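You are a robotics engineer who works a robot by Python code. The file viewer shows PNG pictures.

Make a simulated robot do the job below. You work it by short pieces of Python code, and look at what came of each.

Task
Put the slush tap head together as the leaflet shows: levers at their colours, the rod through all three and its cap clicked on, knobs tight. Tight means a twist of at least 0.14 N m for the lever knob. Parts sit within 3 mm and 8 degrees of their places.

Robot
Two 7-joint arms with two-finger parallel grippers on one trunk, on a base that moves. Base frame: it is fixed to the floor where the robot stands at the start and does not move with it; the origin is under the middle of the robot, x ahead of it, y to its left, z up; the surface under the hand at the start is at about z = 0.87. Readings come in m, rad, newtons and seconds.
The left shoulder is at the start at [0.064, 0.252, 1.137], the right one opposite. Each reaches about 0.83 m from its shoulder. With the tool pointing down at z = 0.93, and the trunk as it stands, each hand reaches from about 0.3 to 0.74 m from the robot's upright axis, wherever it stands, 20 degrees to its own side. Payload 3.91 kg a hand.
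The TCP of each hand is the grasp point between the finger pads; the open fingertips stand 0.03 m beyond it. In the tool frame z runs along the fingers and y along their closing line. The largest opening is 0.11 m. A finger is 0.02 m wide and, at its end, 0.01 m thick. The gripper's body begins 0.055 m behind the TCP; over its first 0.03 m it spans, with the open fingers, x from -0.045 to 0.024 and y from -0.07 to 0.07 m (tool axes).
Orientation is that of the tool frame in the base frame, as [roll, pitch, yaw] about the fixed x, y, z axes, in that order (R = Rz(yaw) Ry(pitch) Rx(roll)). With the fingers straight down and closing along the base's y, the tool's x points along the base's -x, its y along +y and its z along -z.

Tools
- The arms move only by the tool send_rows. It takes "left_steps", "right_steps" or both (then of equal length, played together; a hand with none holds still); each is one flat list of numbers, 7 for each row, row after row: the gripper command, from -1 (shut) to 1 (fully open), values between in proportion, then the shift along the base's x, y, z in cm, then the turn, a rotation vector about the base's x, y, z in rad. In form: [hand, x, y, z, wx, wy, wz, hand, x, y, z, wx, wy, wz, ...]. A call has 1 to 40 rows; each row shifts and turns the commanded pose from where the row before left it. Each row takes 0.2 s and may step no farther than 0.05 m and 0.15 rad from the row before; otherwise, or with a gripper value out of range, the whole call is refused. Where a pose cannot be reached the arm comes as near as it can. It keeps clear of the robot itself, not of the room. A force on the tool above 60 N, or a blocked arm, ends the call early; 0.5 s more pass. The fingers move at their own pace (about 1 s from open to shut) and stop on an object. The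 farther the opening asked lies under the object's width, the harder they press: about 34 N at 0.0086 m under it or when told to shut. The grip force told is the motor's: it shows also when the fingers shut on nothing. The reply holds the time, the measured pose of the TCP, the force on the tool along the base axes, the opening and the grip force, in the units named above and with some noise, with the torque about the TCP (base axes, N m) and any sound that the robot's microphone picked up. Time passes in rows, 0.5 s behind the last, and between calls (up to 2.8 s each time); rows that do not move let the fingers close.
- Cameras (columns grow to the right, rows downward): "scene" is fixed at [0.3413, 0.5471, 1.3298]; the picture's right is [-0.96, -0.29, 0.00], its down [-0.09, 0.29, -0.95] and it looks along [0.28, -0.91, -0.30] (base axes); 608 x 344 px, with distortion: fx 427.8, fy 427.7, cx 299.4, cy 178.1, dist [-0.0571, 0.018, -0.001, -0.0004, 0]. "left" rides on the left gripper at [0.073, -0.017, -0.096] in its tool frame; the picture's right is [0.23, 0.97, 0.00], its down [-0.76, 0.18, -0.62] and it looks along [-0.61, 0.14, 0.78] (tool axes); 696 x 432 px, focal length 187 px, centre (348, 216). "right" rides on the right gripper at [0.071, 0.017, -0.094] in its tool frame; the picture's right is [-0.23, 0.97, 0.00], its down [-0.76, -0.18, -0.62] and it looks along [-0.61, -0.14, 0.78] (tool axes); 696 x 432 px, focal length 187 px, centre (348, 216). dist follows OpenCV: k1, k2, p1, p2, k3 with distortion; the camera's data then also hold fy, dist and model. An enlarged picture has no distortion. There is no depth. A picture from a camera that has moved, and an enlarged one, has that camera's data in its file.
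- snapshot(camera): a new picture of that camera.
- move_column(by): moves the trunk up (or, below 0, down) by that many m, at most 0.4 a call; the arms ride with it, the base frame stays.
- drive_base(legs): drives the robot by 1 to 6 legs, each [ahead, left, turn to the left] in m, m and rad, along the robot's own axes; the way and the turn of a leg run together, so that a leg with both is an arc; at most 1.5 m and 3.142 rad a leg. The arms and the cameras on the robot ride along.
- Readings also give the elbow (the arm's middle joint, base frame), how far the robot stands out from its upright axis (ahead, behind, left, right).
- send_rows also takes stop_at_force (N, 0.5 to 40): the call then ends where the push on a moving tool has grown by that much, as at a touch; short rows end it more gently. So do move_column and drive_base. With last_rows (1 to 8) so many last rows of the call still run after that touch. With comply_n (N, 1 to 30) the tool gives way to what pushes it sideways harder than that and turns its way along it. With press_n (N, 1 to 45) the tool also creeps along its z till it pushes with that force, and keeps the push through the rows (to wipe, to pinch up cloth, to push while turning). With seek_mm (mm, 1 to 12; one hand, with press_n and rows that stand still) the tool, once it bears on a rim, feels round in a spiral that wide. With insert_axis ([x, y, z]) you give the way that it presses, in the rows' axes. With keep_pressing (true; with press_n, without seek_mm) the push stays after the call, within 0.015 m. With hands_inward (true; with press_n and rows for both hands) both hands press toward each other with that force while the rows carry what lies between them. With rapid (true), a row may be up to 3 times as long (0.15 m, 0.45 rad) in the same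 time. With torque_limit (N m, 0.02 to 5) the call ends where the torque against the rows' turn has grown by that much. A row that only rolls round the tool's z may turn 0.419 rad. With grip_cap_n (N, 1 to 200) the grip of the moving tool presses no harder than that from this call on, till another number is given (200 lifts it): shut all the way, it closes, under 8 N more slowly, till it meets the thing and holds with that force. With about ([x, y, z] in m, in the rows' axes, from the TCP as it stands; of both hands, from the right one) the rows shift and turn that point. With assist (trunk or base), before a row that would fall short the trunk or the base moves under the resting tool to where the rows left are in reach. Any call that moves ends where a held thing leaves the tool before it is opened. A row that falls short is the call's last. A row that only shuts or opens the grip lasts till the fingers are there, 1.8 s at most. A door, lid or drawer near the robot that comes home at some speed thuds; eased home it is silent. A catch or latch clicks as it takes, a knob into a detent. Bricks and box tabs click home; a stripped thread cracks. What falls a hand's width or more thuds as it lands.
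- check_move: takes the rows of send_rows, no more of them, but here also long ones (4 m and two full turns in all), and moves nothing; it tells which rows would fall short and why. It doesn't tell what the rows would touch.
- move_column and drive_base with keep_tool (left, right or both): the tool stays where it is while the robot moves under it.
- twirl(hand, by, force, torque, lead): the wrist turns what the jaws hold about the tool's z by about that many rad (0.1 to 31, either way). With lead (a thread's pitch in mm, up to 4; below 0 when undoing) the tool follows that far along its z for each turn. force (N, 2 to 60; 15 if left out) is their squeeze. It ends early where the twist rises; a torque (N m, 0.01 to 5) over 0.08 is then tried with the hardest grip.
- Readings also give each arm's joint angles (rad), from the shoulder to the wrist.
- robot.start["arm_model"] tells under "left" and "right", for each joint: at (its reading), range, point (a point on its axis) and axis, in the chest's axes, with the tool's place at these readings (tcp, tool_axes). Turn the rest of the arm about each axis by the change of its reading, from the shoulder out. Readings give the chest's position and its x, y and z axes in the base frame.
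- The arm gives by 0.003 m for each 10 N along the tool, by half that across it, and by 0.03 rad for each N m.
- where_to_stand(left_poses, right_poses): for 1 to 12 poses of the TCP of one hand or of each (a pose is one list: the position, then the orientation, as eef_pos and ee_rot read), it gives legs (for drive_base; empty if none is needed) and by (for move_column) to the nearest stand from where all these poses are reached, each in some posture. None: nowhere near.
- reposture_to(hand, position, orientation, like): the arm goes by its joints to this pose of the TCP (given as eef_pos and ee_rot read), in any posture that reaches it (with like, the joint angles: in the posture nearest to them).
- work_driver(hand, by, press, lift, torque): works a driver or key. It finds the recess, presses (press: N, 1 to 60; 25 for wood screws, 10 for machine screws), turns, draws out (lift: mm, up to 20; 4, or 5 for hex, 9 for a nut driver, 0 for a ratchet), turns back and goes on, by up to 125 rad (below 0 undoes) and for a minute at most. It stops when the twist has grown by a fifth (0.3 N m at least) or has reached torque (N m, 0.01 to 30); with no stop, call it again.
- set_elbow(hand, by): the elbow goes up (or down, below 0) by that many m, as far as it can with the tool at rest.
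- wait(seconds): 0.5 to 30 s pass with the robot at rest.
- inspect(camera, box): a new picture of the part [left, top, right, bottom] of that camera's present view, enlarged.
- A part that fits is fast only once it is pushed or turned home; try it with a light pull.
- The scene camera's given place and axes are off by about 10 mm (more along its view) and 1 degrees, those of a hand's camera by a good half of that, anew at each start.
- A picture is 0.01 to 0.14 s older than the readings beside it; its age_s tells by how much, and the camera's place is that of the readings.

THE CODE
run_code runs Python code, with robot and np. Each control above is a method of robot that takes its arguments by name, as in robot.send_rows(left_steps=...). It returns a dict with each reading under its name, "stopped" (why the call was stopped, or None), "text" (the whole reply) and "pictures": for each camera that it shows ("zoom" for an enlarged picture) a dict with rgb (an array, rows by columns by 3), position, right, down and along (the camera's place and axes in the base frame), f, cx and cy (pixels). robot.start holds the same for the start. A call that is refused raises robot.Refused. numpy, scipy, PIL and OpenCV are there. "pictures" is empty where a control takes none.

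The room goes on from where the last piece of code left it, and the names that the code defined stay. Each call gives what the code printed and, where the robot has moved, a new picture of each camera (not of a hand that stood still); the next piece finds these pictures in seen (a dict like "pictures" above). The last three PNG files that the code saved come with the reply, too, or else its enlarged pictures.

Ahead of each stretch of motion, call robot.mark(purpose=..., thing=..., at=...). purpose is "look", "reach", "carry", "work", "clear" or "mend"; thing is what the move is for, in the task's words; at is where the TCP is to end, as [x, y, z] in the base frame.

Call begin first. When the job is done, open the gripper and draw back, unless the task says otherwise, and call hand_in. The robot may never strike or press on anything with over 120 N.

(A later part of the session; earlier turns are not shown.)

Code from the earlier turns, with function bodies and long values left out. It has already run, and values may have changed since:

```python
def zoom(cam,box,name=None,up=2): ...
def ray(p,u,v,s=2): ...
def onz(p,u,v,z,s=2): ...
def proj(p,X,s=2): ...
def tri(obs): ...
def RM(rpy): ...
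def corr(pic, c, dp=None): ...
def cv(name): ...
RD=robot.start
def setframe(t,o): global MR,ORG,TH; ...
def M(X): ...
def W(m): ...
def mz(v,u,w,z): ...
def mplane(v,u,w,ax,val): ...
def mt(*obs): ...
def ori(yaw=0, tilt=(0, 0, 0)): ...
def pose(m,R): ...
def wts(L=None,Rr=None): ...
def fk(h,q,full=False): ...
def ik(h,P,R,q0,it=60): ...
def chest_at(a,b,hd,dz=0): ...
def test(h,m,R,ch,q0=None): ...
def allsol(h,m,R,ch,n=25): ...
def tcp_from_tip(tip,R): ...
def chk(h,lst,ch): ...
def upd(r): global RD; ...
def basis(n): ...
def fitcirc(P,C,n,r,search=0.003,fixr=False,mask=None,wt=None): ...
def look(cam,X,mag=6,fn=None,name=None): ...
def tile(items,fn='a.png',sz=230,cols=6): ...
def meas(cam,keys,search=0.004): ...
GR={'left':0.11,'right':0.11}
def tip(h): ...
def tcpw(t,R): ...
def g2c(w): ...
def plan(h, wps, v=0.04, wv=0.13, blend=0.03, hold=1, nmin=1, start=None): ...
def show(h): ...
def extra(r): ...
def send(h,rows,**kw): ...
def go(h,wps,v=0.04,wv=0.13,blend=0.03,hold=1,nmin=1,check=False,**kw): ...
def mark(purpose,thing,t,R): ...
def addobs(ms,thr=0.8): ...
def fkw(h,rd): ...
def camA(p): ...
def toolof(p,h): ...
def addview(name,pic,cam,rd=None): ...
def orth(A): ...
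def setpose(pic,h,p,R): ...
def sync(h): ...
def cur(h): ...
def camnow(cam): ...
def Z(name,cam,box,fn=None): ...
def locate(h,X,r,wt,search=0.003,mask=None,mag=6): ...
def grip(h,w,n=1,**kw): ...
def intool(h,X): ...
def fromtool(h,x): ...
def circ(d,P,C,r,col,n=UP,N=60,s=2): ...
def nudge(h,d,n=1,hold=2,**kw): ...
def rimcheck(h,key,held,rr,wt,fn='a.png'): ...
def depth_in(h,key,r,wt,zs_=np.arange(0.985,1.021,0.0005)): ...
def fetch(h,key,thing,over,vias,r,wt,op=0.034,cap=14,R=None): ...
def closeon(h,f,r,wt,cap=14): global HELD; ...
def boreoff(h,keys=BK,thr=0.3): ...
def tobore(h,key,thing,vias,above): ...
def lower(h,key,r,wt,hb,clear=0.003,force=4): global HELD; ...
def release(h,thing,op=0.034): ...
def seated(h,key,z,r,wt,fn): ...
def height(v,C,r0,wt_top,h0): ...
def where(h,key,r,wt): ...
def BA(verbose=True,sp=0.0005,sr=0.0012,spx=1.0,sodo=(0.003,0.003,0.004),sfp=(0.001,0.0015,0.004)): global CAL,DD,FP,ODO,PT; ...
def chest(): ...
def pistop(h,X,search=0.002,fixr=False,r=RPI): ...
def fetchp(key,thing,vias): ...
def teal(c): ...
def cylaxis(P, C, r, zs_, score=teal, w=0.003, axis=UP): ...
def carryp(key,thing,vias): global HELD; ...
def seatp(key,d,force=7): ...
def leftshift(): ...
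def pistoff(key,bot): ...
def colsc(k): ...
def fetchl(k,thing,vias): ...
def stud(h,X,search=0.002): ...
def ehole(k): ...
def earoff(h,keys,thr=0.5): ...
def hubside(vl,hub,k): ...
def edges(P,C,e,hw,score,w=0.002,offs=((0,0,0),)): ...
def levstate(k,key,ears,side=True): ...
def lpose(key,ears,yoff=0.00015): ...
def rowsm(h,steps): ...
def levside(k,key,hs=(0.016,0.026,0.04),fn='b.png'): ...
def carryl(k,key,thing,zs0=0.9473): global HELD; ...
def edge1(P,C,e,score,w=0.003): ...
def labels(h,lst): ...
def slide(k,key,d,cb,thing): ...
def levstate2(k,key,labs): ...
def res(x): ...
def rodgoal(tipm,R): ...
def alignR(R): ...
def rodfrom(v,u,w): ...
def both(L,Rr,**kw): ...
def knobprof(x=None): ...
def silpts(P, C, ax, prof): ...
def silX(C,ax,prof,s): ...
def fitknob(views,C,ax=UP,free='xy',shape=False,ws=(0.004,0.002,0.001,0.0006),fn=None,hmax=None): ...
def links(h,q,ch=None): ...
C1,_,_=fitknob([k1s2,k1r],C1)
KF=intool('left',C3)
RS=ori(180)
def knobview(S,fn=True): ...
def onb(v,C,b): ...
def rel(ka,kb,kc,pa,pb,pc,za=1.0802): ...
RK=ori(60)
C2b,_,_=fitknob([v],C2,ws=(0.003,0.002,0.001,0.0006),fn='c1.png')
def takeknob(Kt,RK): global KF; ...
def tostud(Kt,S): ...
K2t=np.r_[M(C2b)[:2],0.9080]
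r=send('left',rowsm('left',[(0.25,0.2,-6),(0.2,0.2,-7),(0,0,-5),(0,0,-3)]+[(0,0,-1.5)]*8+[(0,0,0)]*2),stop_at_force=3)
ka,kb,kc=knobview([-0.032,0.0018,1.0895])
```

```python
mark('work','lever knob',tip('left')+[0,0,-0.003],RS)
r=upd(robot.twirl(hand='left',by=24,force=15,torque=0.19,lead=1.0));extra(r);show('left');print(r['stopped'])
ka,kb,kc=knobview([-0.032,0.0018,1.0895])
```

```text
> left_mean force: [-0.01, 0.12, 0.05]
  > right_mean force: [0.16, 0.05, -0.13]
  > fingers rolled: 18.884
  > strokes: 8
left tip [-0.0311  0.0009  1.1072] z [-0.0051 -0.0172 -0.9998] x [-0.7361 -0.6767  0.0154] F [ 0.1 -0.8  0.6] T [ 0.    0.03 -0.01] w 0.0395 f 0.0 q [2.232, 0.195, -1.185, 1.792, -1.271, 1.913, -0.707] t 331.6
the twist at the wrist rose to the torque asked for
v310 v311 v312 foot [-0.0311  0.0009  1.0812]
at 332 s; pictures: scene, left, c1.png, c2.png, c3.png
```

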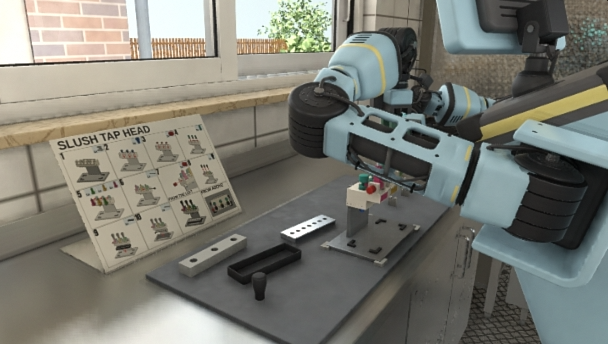

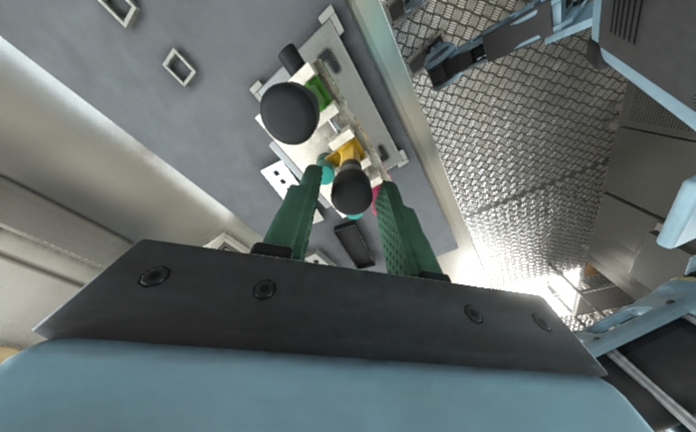

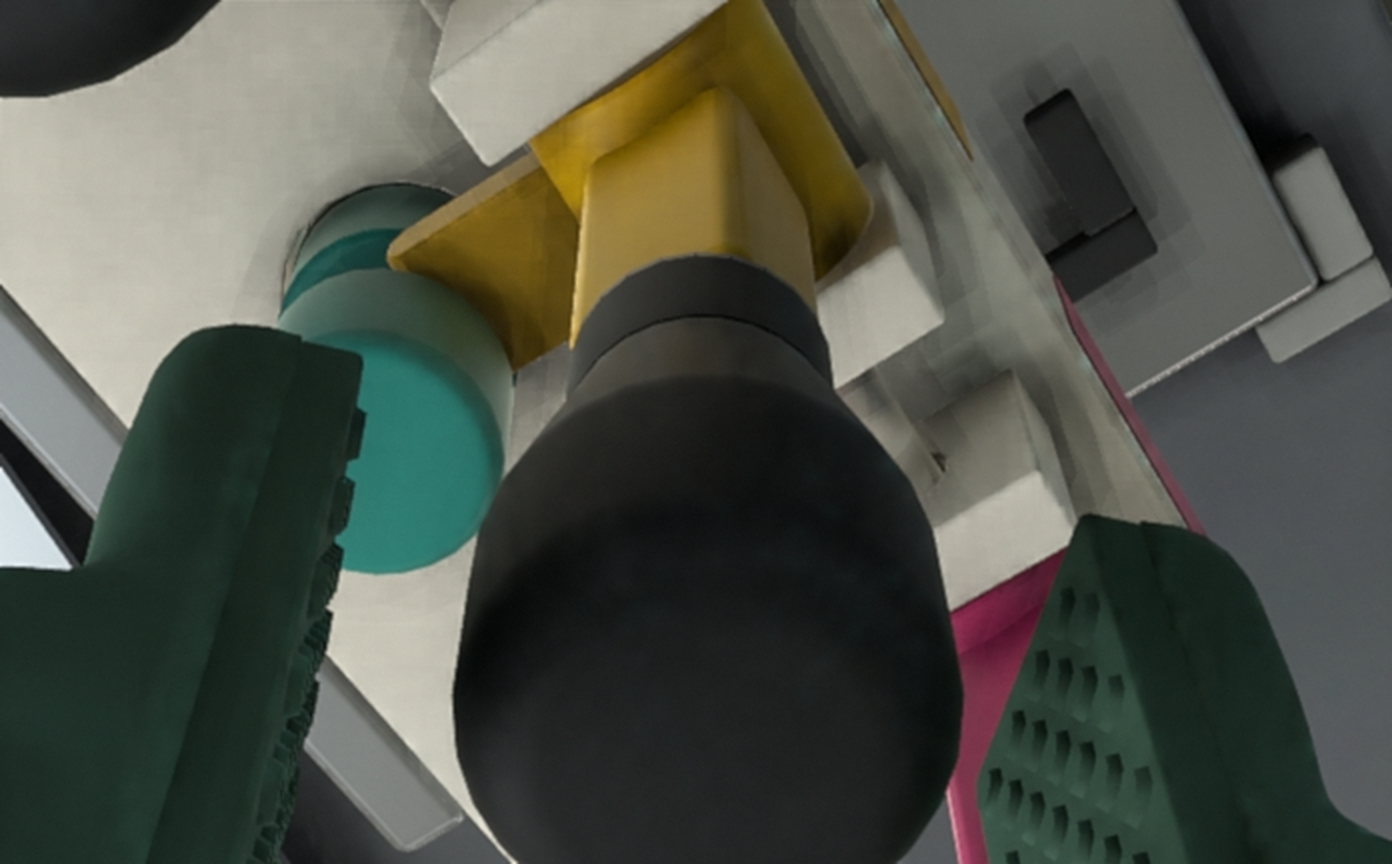

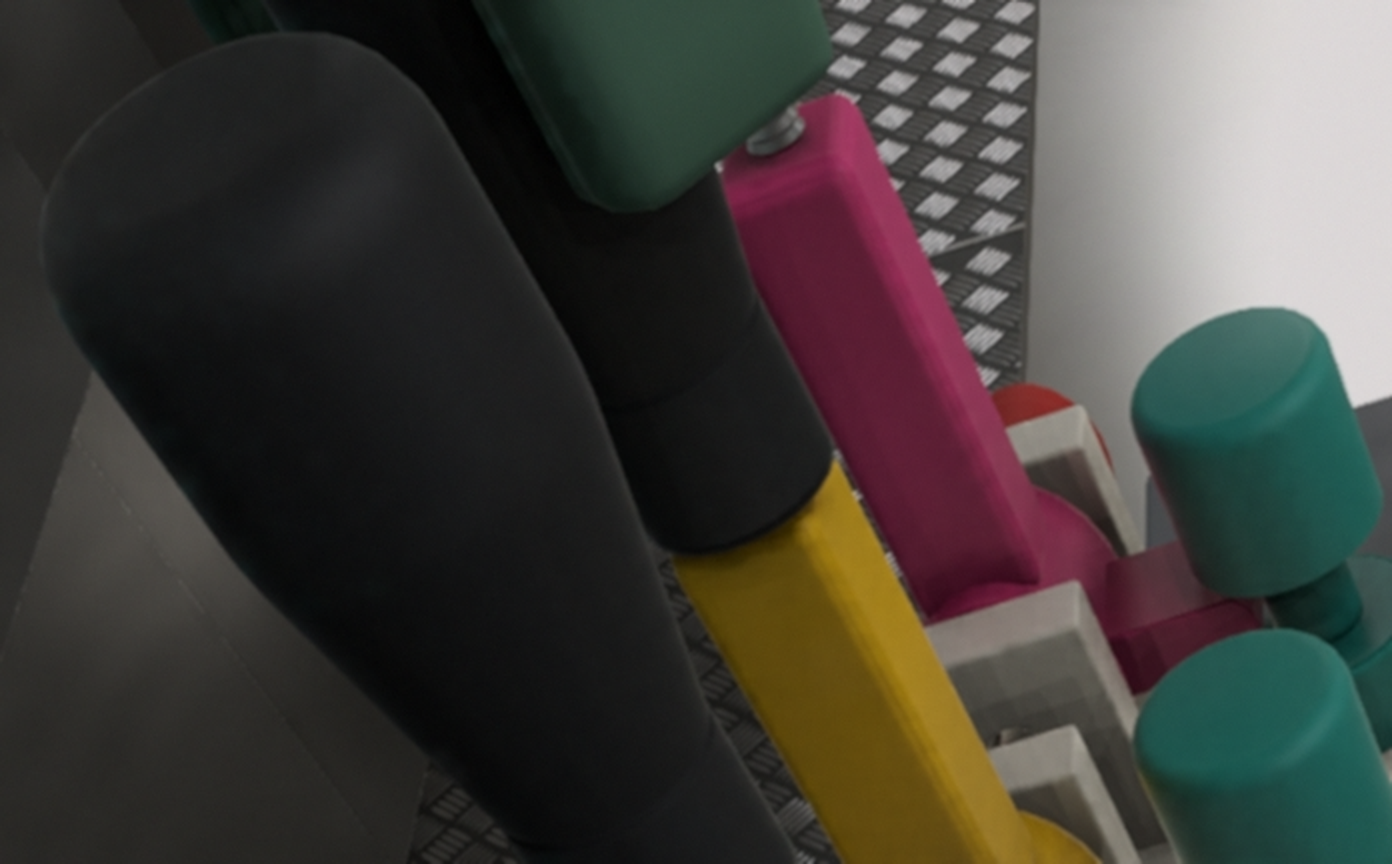

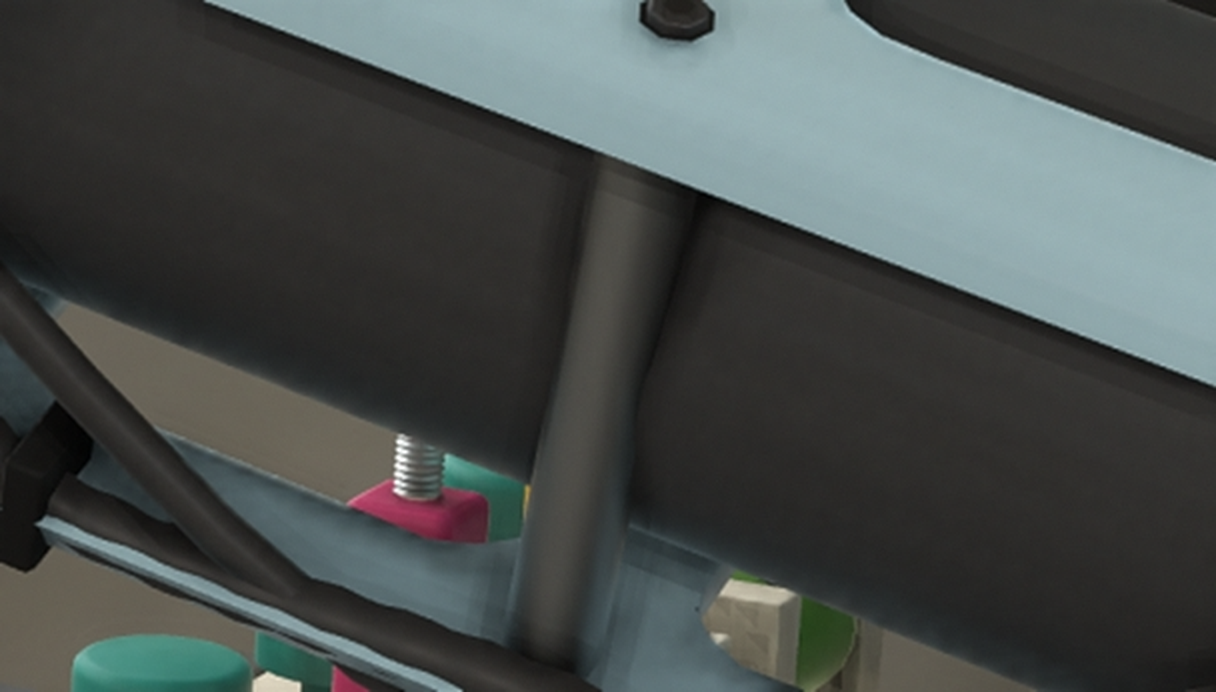

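```python
GR['left']=0.0395
K1t=np.array([0.0561,0.3524,0.908]);RK=ori(60)
t0=tip('left')
wl=[(t0+[0,0,0.032],None,0.041),(t0+[0.005,0.03,0.052],ori(45),0.046),([0.02,0.21,1.12],ori(55),0.046),(K1t+[0,0,0.085],RK,0.046),(K1t+[0,0,0.04],RK,0.046)]
c=go('left',wl,check=True,blend=0.02)
mark('reach','lever knob',K1t+[0,0,0.04],RK)
go('left',wl,hold=2,blend=0.02)
v=look('left',W(K1t),5)
C1b,_,_=fitknob([v],C1,ws=(0.003,0.002,0.001,0.0006),fn='c1.png')
trl2=look('left',W([0.125,0.28,0.895]),2.2,'c3.png');print(trl2)
```

```text
15 rows; every row is in reach
  > left_mean force: [-0.01, -0.78, -0.89]
  > right_mean force: [0.22, 0.07, -0.17]
  > left joints allow a turn about the tool's z of: [1.571, -4.189]
left tip [0.0566 0.3539 0.9465] z [ 0.0007 -0.0026 -1.    ] x [-0.5021 -0.8648  0.0019] F [ 0.4 -0.3 -0.4] T [0.03 0.02 0.02] w 0.0455 f 0.1 q [2.189, 1.147, -1.672, 1.915, -1.497, 1.585, -1.332] t 334.9
 knob foot [0.0553 0.3523 0.8815] axis [0. 0. 1.] kp  inl 0.94
v314
at 335 s; pictures: scene, left, c1.png, c3.png
```

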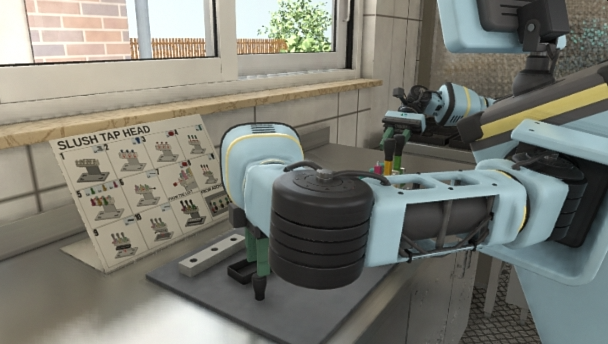

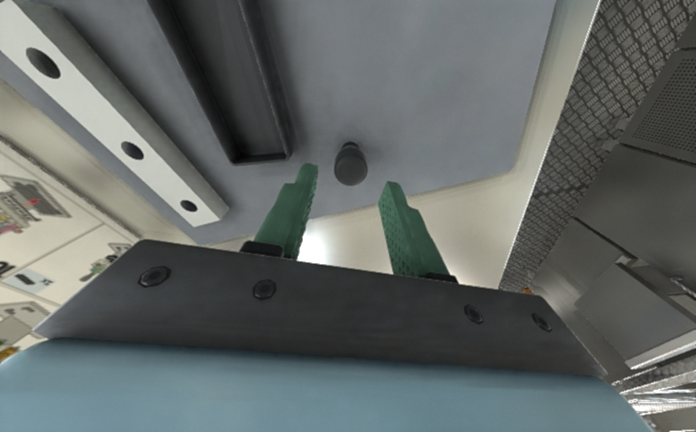

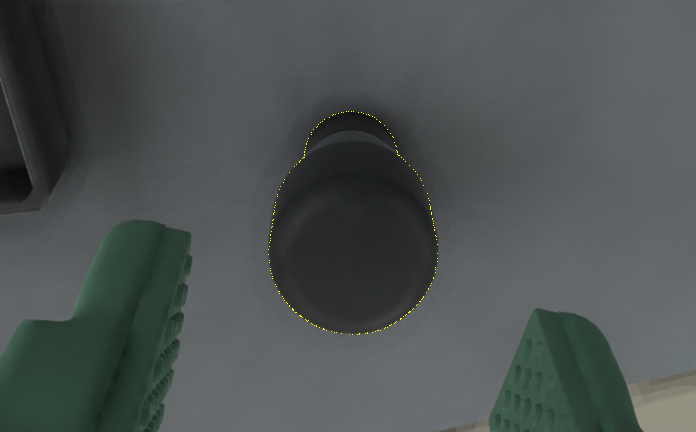

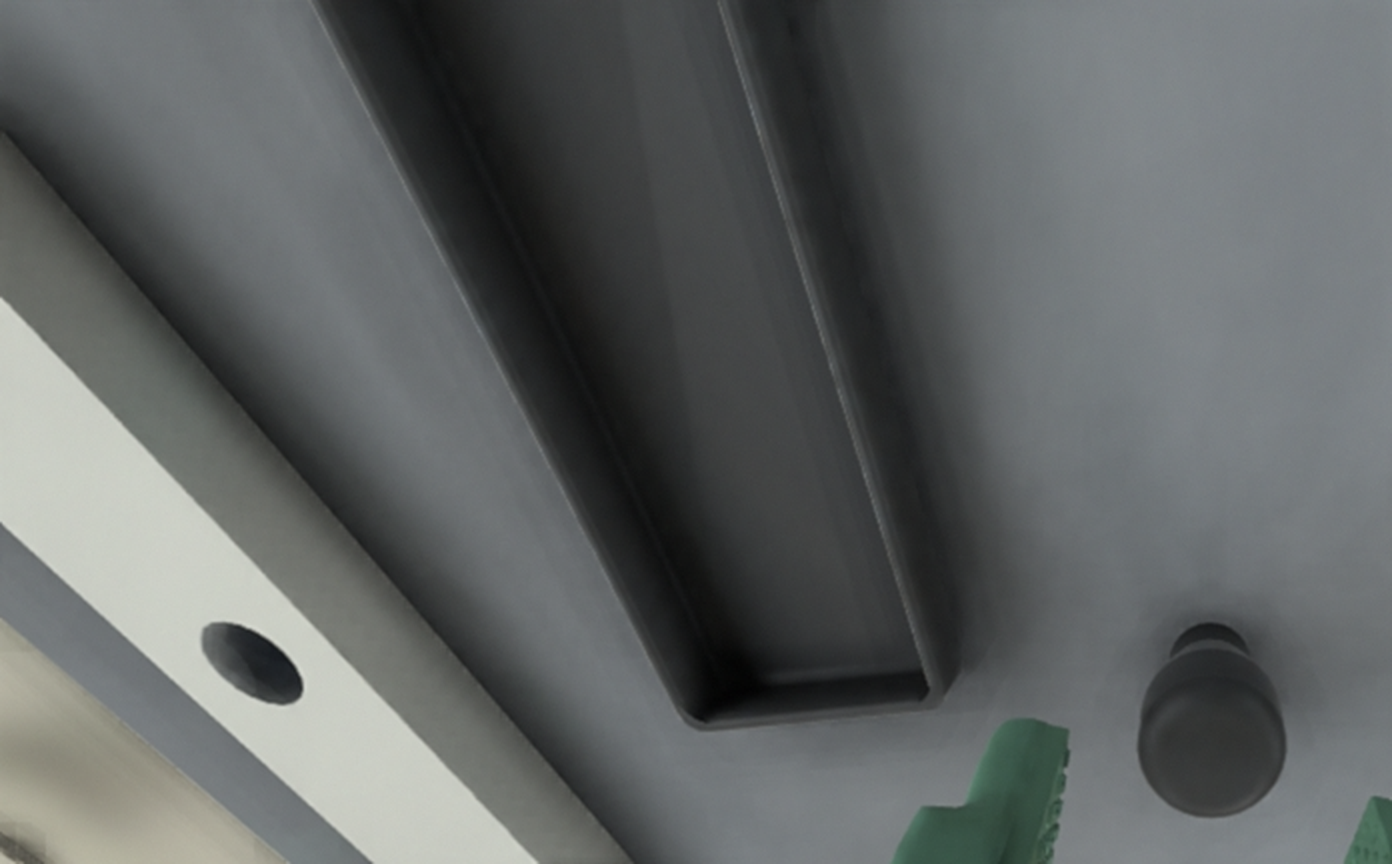

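```python
K1t=np.array([0.0556,0.3528,0.9075])
if takeknob(K1t,RK):
    tostud(K1t,[-0.0317,0.0568])
    ka,kb,kc=knobview([-0.032,0.0568,1.0895])
```

```text
> left joints allow a turn about the tool's z of: [1.571, -4.189]
left tip [0.0553 0.3514 0.9087] z [-0.0047  0.0024 -1.    ] x [-0.493  -0.87    0.0003] F [ 0.2 -0.  -0.6] T [-0.03 -0.02 -0.01] w 0.0383 f 0.1 q [2.115, 1.141, -1.695, 1.922, -1.557, 1.515, -1.311] t 336.1
  > left_mean force: [-0.22, 0.36, -0.03]
  > right_mean force: [0.42, -0.01, -0.2]
  > left joints allow a turn about the tool's z of: [1.571, -4.189]
left tip [0.0553 0.3514 0.9087] z [-0.0047  0.0023 -1.    ] x [-0.493  -0.8701  0.0003] F [ 0.2 -0.6 -0.4] T [ 0.01 -0.03  0.01] w 0.0251 f 33.8 q [2.115, 1.141, -1.695, 1.922, -1.557, 1.515, -1.311] t 336.6
 knob foot [0.0554 0.3517 0.8817] axis [0. 0. 1.] kp  inl 0.69
KF [-0.0003 -0.0001  0.057 ]
21 rows; every row is in reach
  > left_mean force: [0.15, -0.07, -0.13]
  > right_mean force: [0.24, 0.06, 0.28]
  > left joints allow a turn about the tool's z of: [4.538, -1.745]
left tip [-0.0325  0.058   1.1388] z [-0.0007 -0.0008 -1.    ] x [ 1.     -0.006  -0.0007] F [-0.3  0.6 -0.3] T [ 0.04 -0.02  0.02] w 0.0251 f 33.5 q [2.7, 0.405, -1.63, 1.852, -0.93, 1.6, 1.431] t 341.3
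v316 v317 v318 foot [-0.0328  0.058   1.1119]
at 341 s; pictures: scene, left, c1.png, c2.png, c3.png
```

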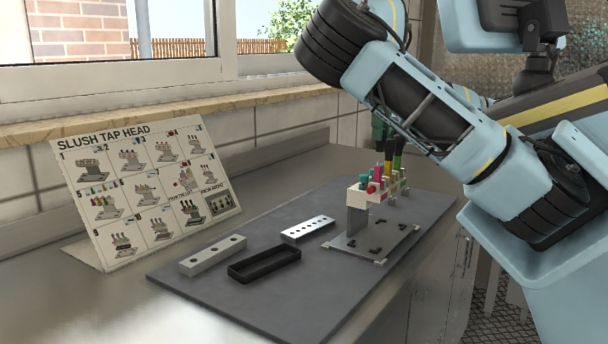

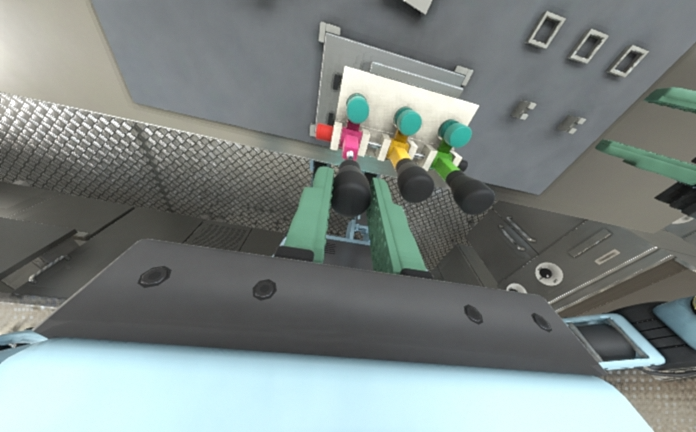

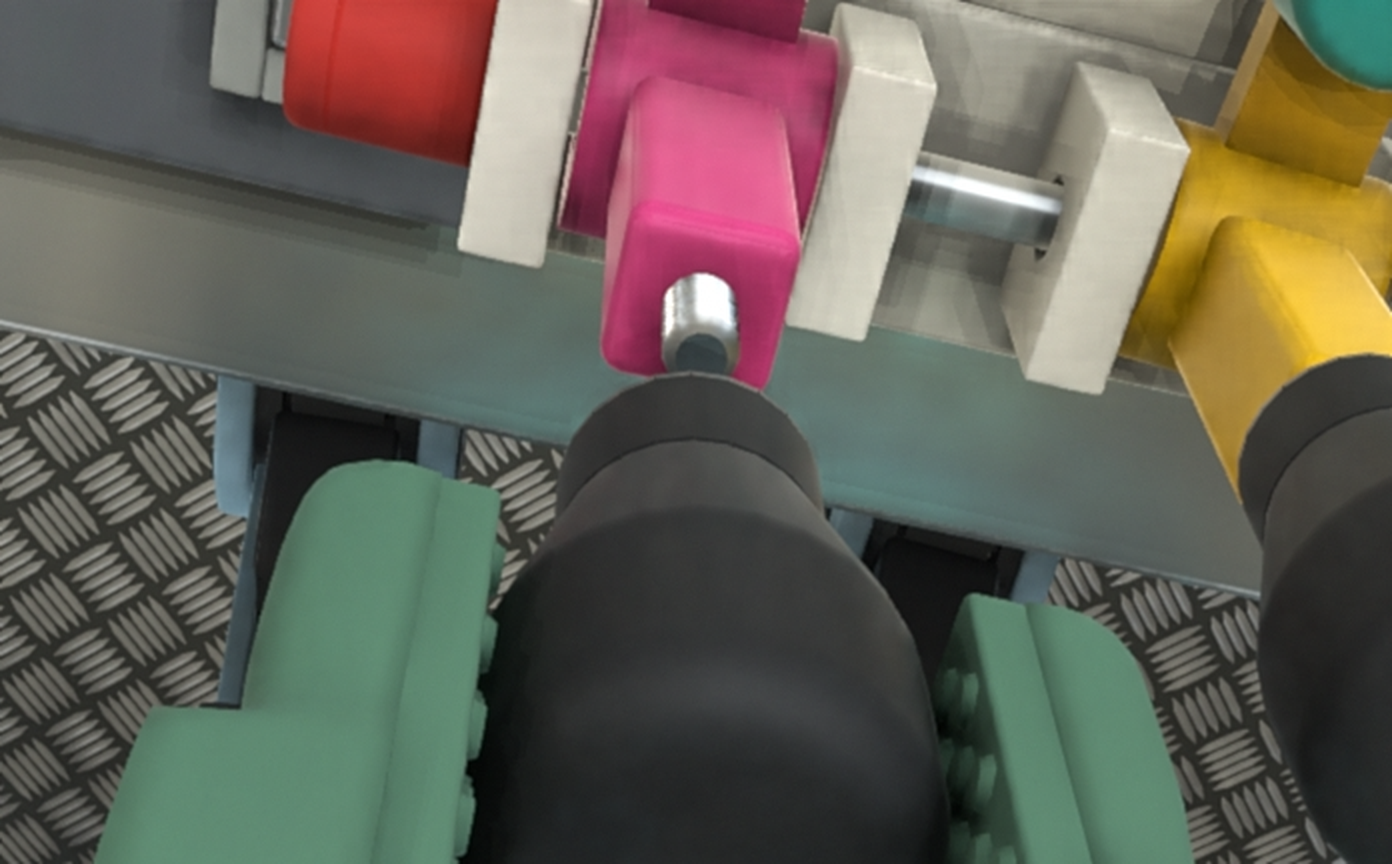

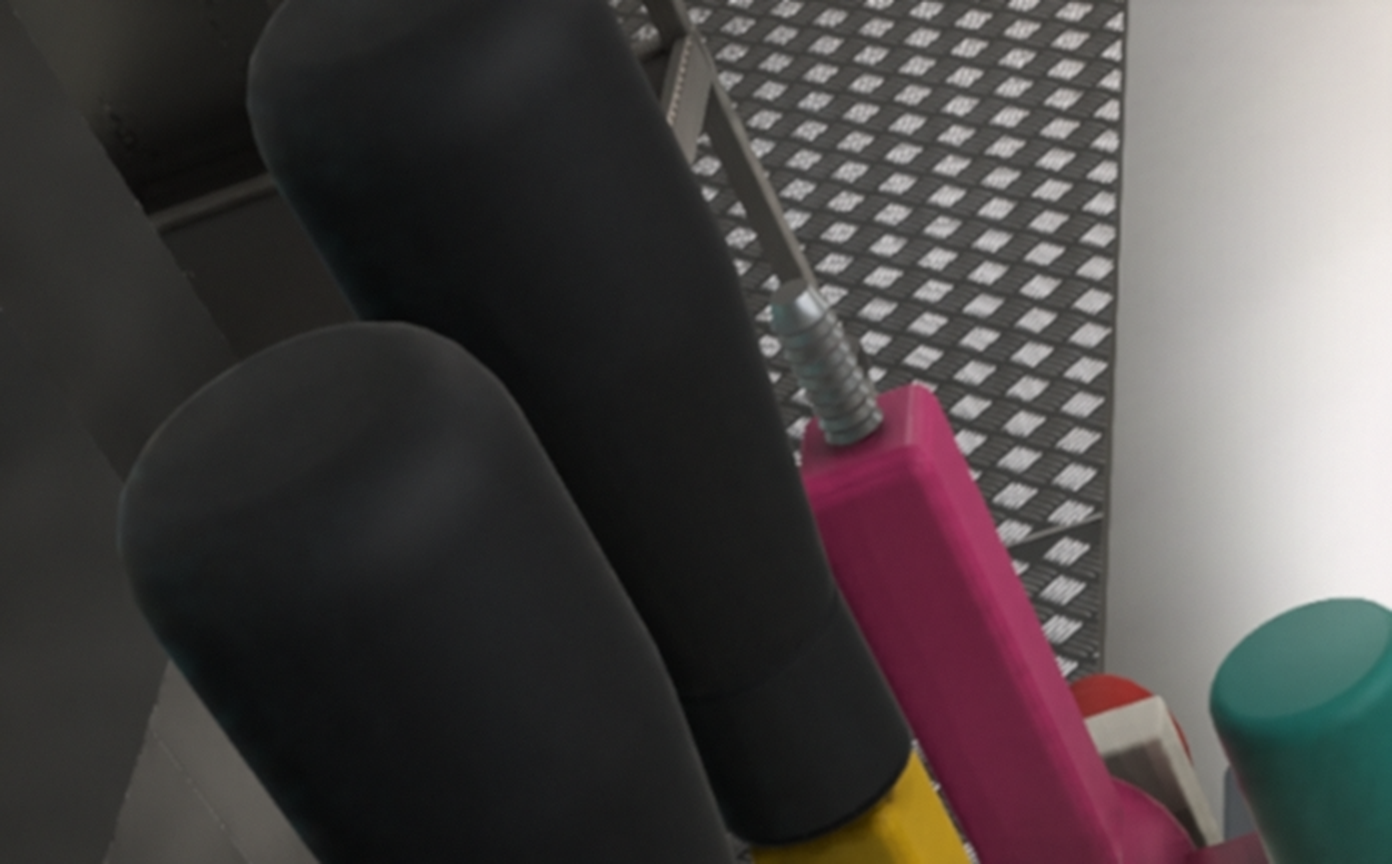

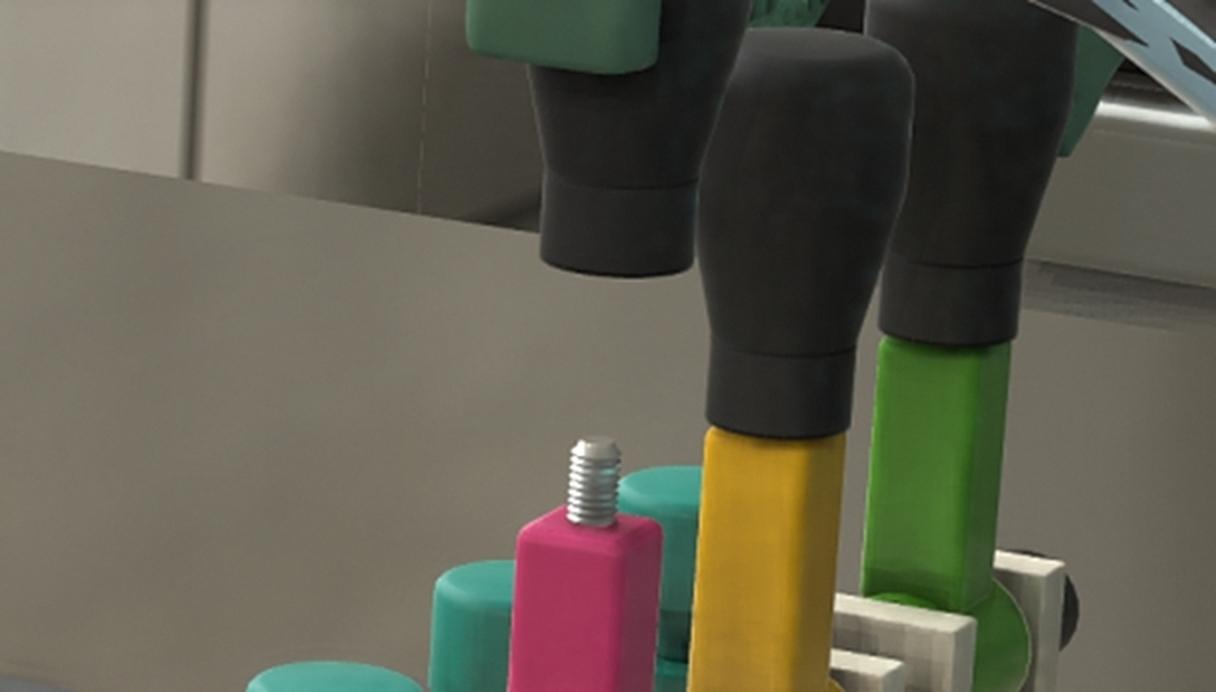

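```python
rel(ka,None,kc,(701,357),None,(596,440),za=1.0895)
Fa=M(fitknob([ka],fromtool('left',KF),hmax=1.5,ws=(0.002,0.001,0.0006))[0]);d=(mz(ka,701,357,1.0895)-Fa)*1000
assert abs(d[0])<2.5 and abs(d[1])<2.5
da,db=d[0]*0.5,d[1]*0.6
mark('carry','lever knob',[-0.0316,0.0565,1.110],RS)
r=send('left',rowsm('left',[(da/2,db/2,-6),(da/2,db/2,-6),(0,0,-5),(0,0,-3)]+[(0,0,-1.5)]*8+[(0,0,0)]*2),stop_at_force=3)
print(r['stopped']);print('foot',M(fromtool('left',KF)))
ka,kb,kc=knobview([-0.032,0.0568,1.0895])
```

```text
knob foot [-0.0329  0.058   1.1119] axis [0. 0. 1.] kp  inl 0.81
left: foot [-0.0329  0.058   1.1119] stud [-0.0312  0.0572  1.0895] d mm [  1.7  -0.8 -22.4]
 knob foot [-0.034   0.059   1.1119] axis [0. 0. 1.] kp  inl 0.67
scene foot [-0.0336  0.058   1.1116] stud [-0.0323  0.0572  1.0892] d mm [  1.2  -0.8 -22.4]
 knob foot [-0.0329  0.058   1.1119] axis [0. 0. 1.] kp  inl 0.81
  > left joints allow a turn about the tool's z of: [4.538, -1.745]
  > stopped in row 12 (left hand): the force on the tool changed by as much as was asked; the commanded pose now lies on the row's line, as far along as the tool got
left tip [-0.0313  0.0568  1.1095] z [-0.0017 -0.0018 -1.    ] x [ 1.     -0.0051 -0.0017] F [ 0.4 -0.2 -0.1] T [0.01 0.   0.01] w 0.0251 f 34.3 q [2.658, 0.412, -1.656, 1.904, -0.979, 1.548, 1.454] t 344.3
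stopped in row 12 (left hand): the force on the tool changed by as much as was asked; the commanded pose now lies on the row's line, as far along as the tool got
foot [-0.0316  0.0568  1.0826]
v319 v320 v321 foot [-0.0316  0.0568  1.0826]
at 344 s; pictures: scene, left, c1.png, c2.png, c3.png
```

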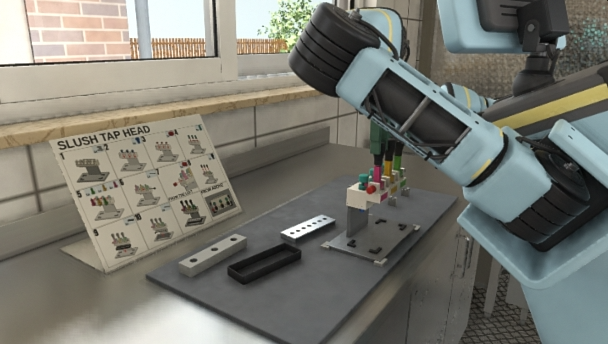

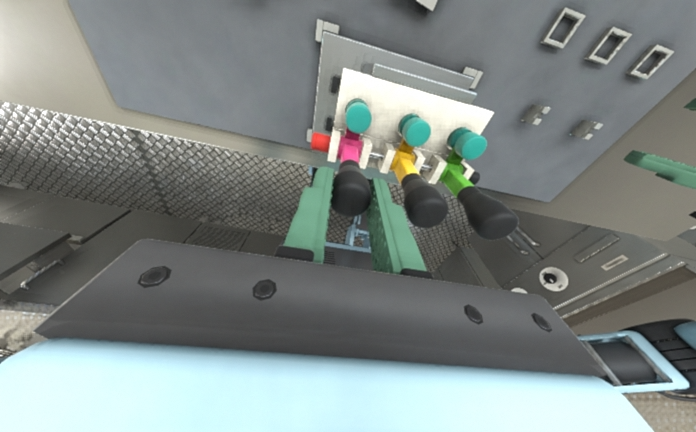

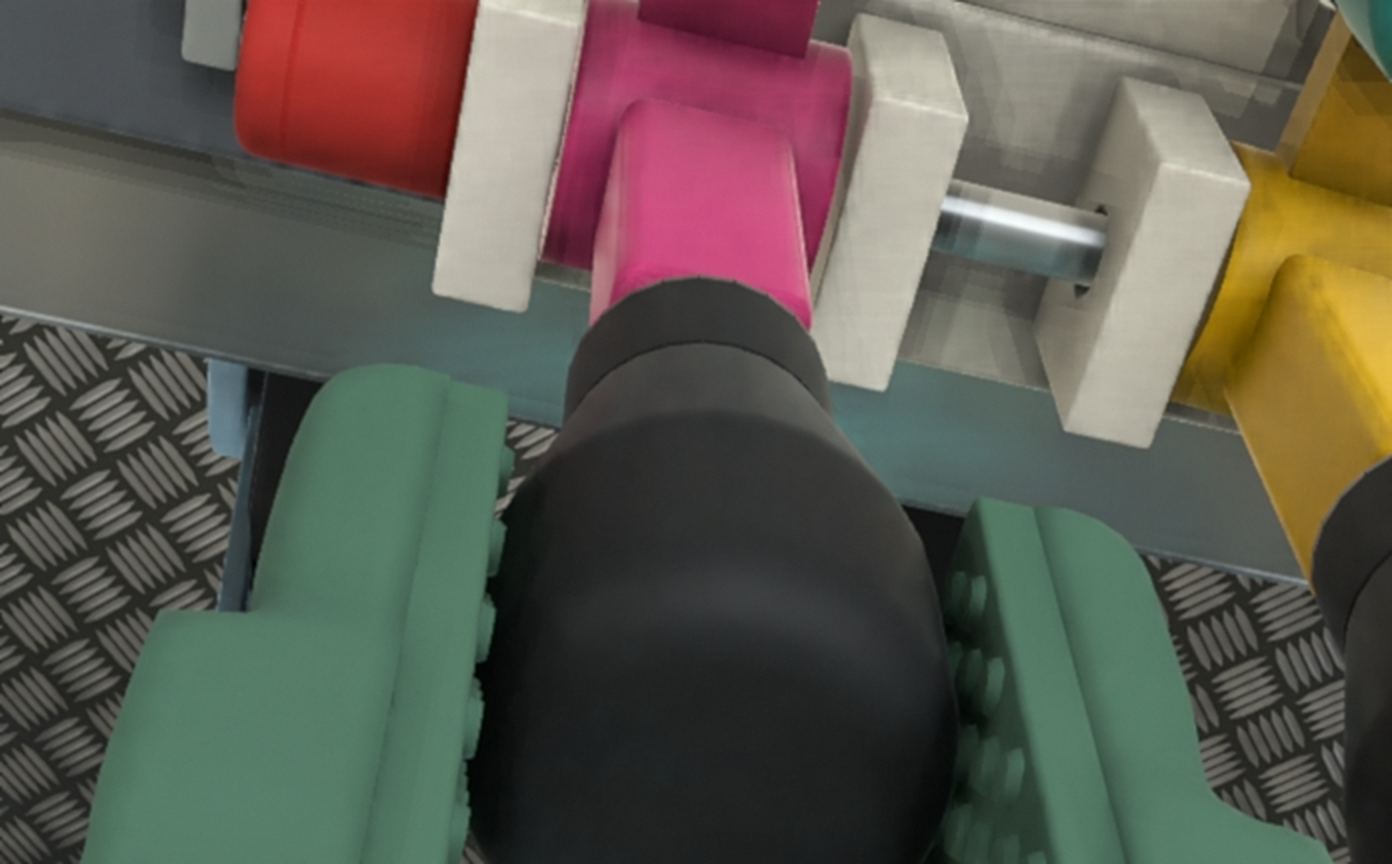

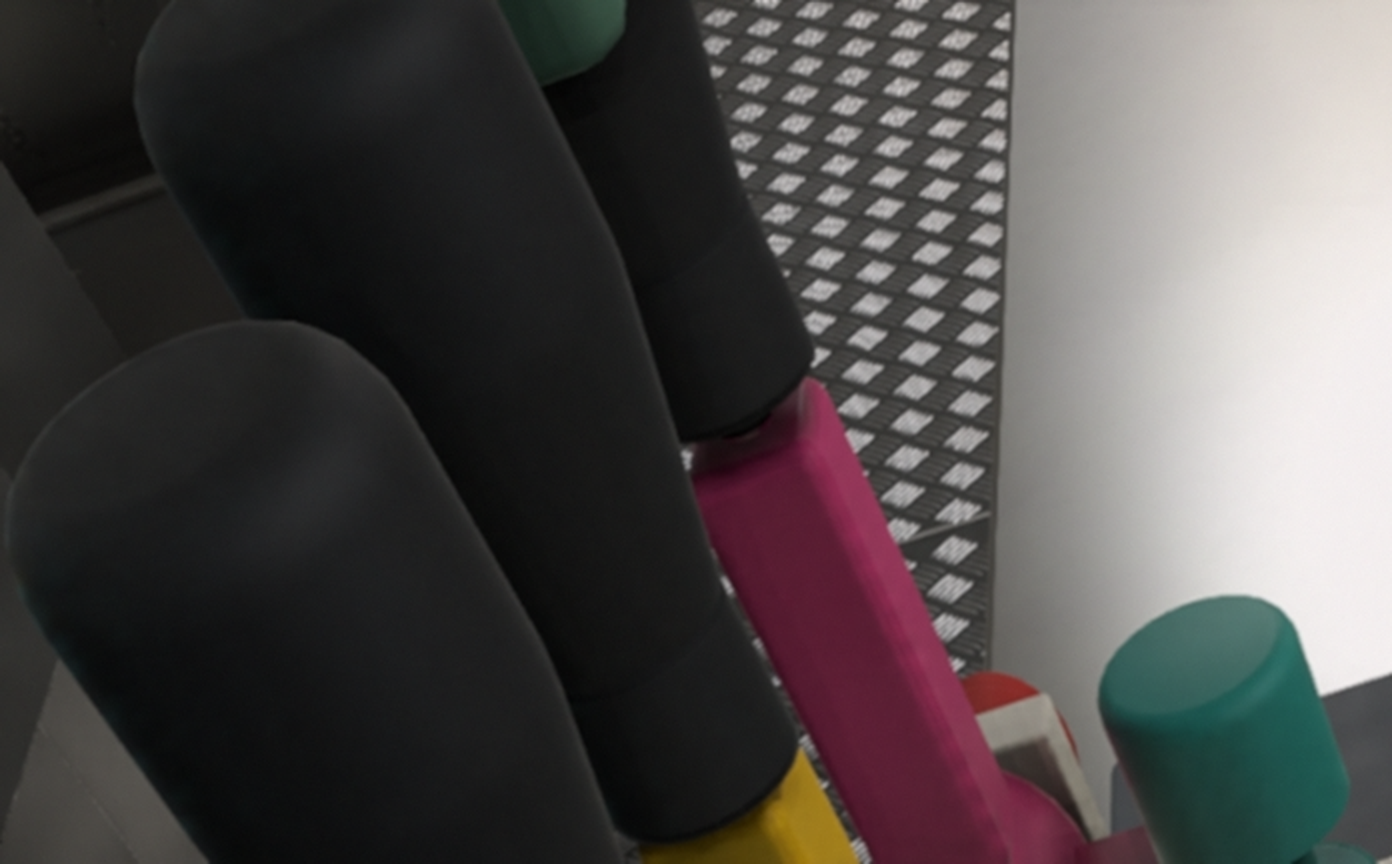

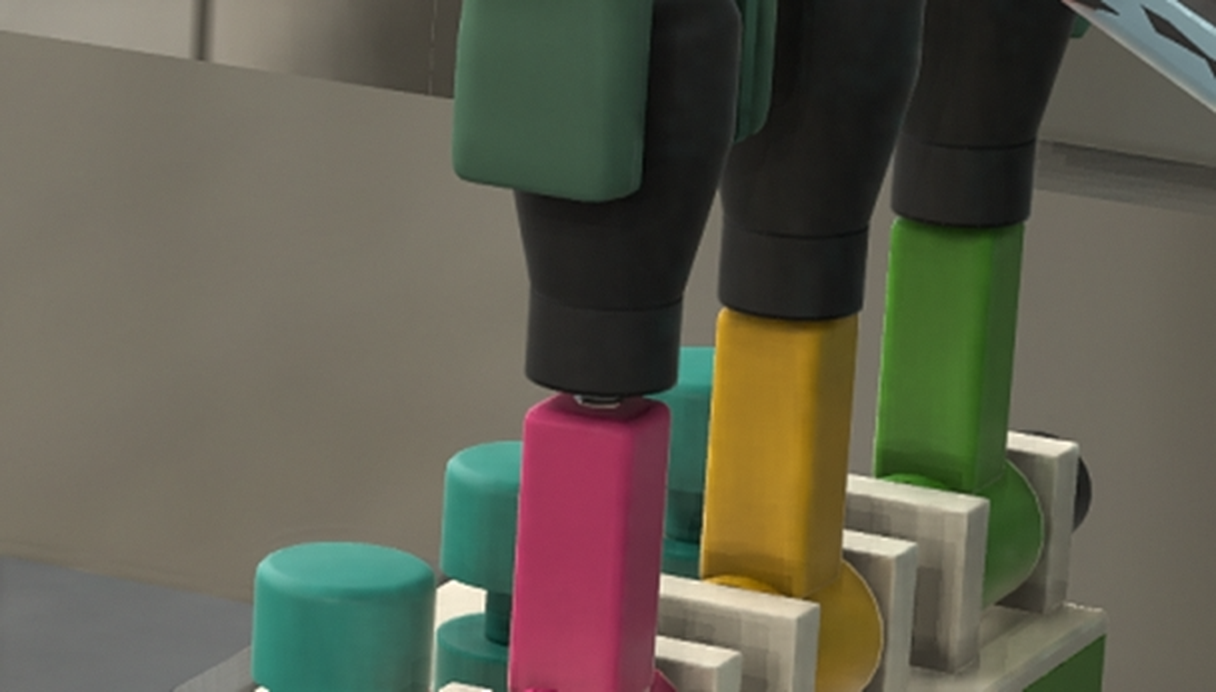

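```python
trs2=look('scene',W([0.118,0.255,0.895]),6);print(trs2)
mark('work','lever knob',tip('left')+[0,0,-0.003],RS)
r=upd(robot.twirl(hand='left',by=24,force=15,torque=0.19,lead=1.0));extra(r);show('left');print(r['stopped'])
GR['left']=RD['left_grip_width']
b=look('right',W([-0.032,0.0568,1.08]),7,'c1.png')
lm1=look('left',W([-0.05,0.08,0.893]),8,'c2.png');lm2=look('left',W([-0.05,-0.08,0.893]),8,'c3.png');print(lm1,lm2)
```

```text
v322
  > left_mean force: [-0.05, -0.04, 0.29]
  > right_mean force: [-0.11, -0.16, 0.09]
  > fingers rolled: 18.71
  > strokes: 8
left tip [-0.0313  0.0567  1.1066] z [ 0.0096 -0.005  -0.9999] x [-0.6548 -0.7558 -0.0025] F [ 0.3 -0.4 -0.4] T [-0.02  0.01  0.01] w 0.0407 f 0.1 q [2.215, 0.347, -1.162, 1.918, -1.244, 1.939, -0.62] t 410.0
the twist at the wrist rose to the torque asked for
v324 None
at 410 s; pictures: scene, left, c1.png, c2.png
```

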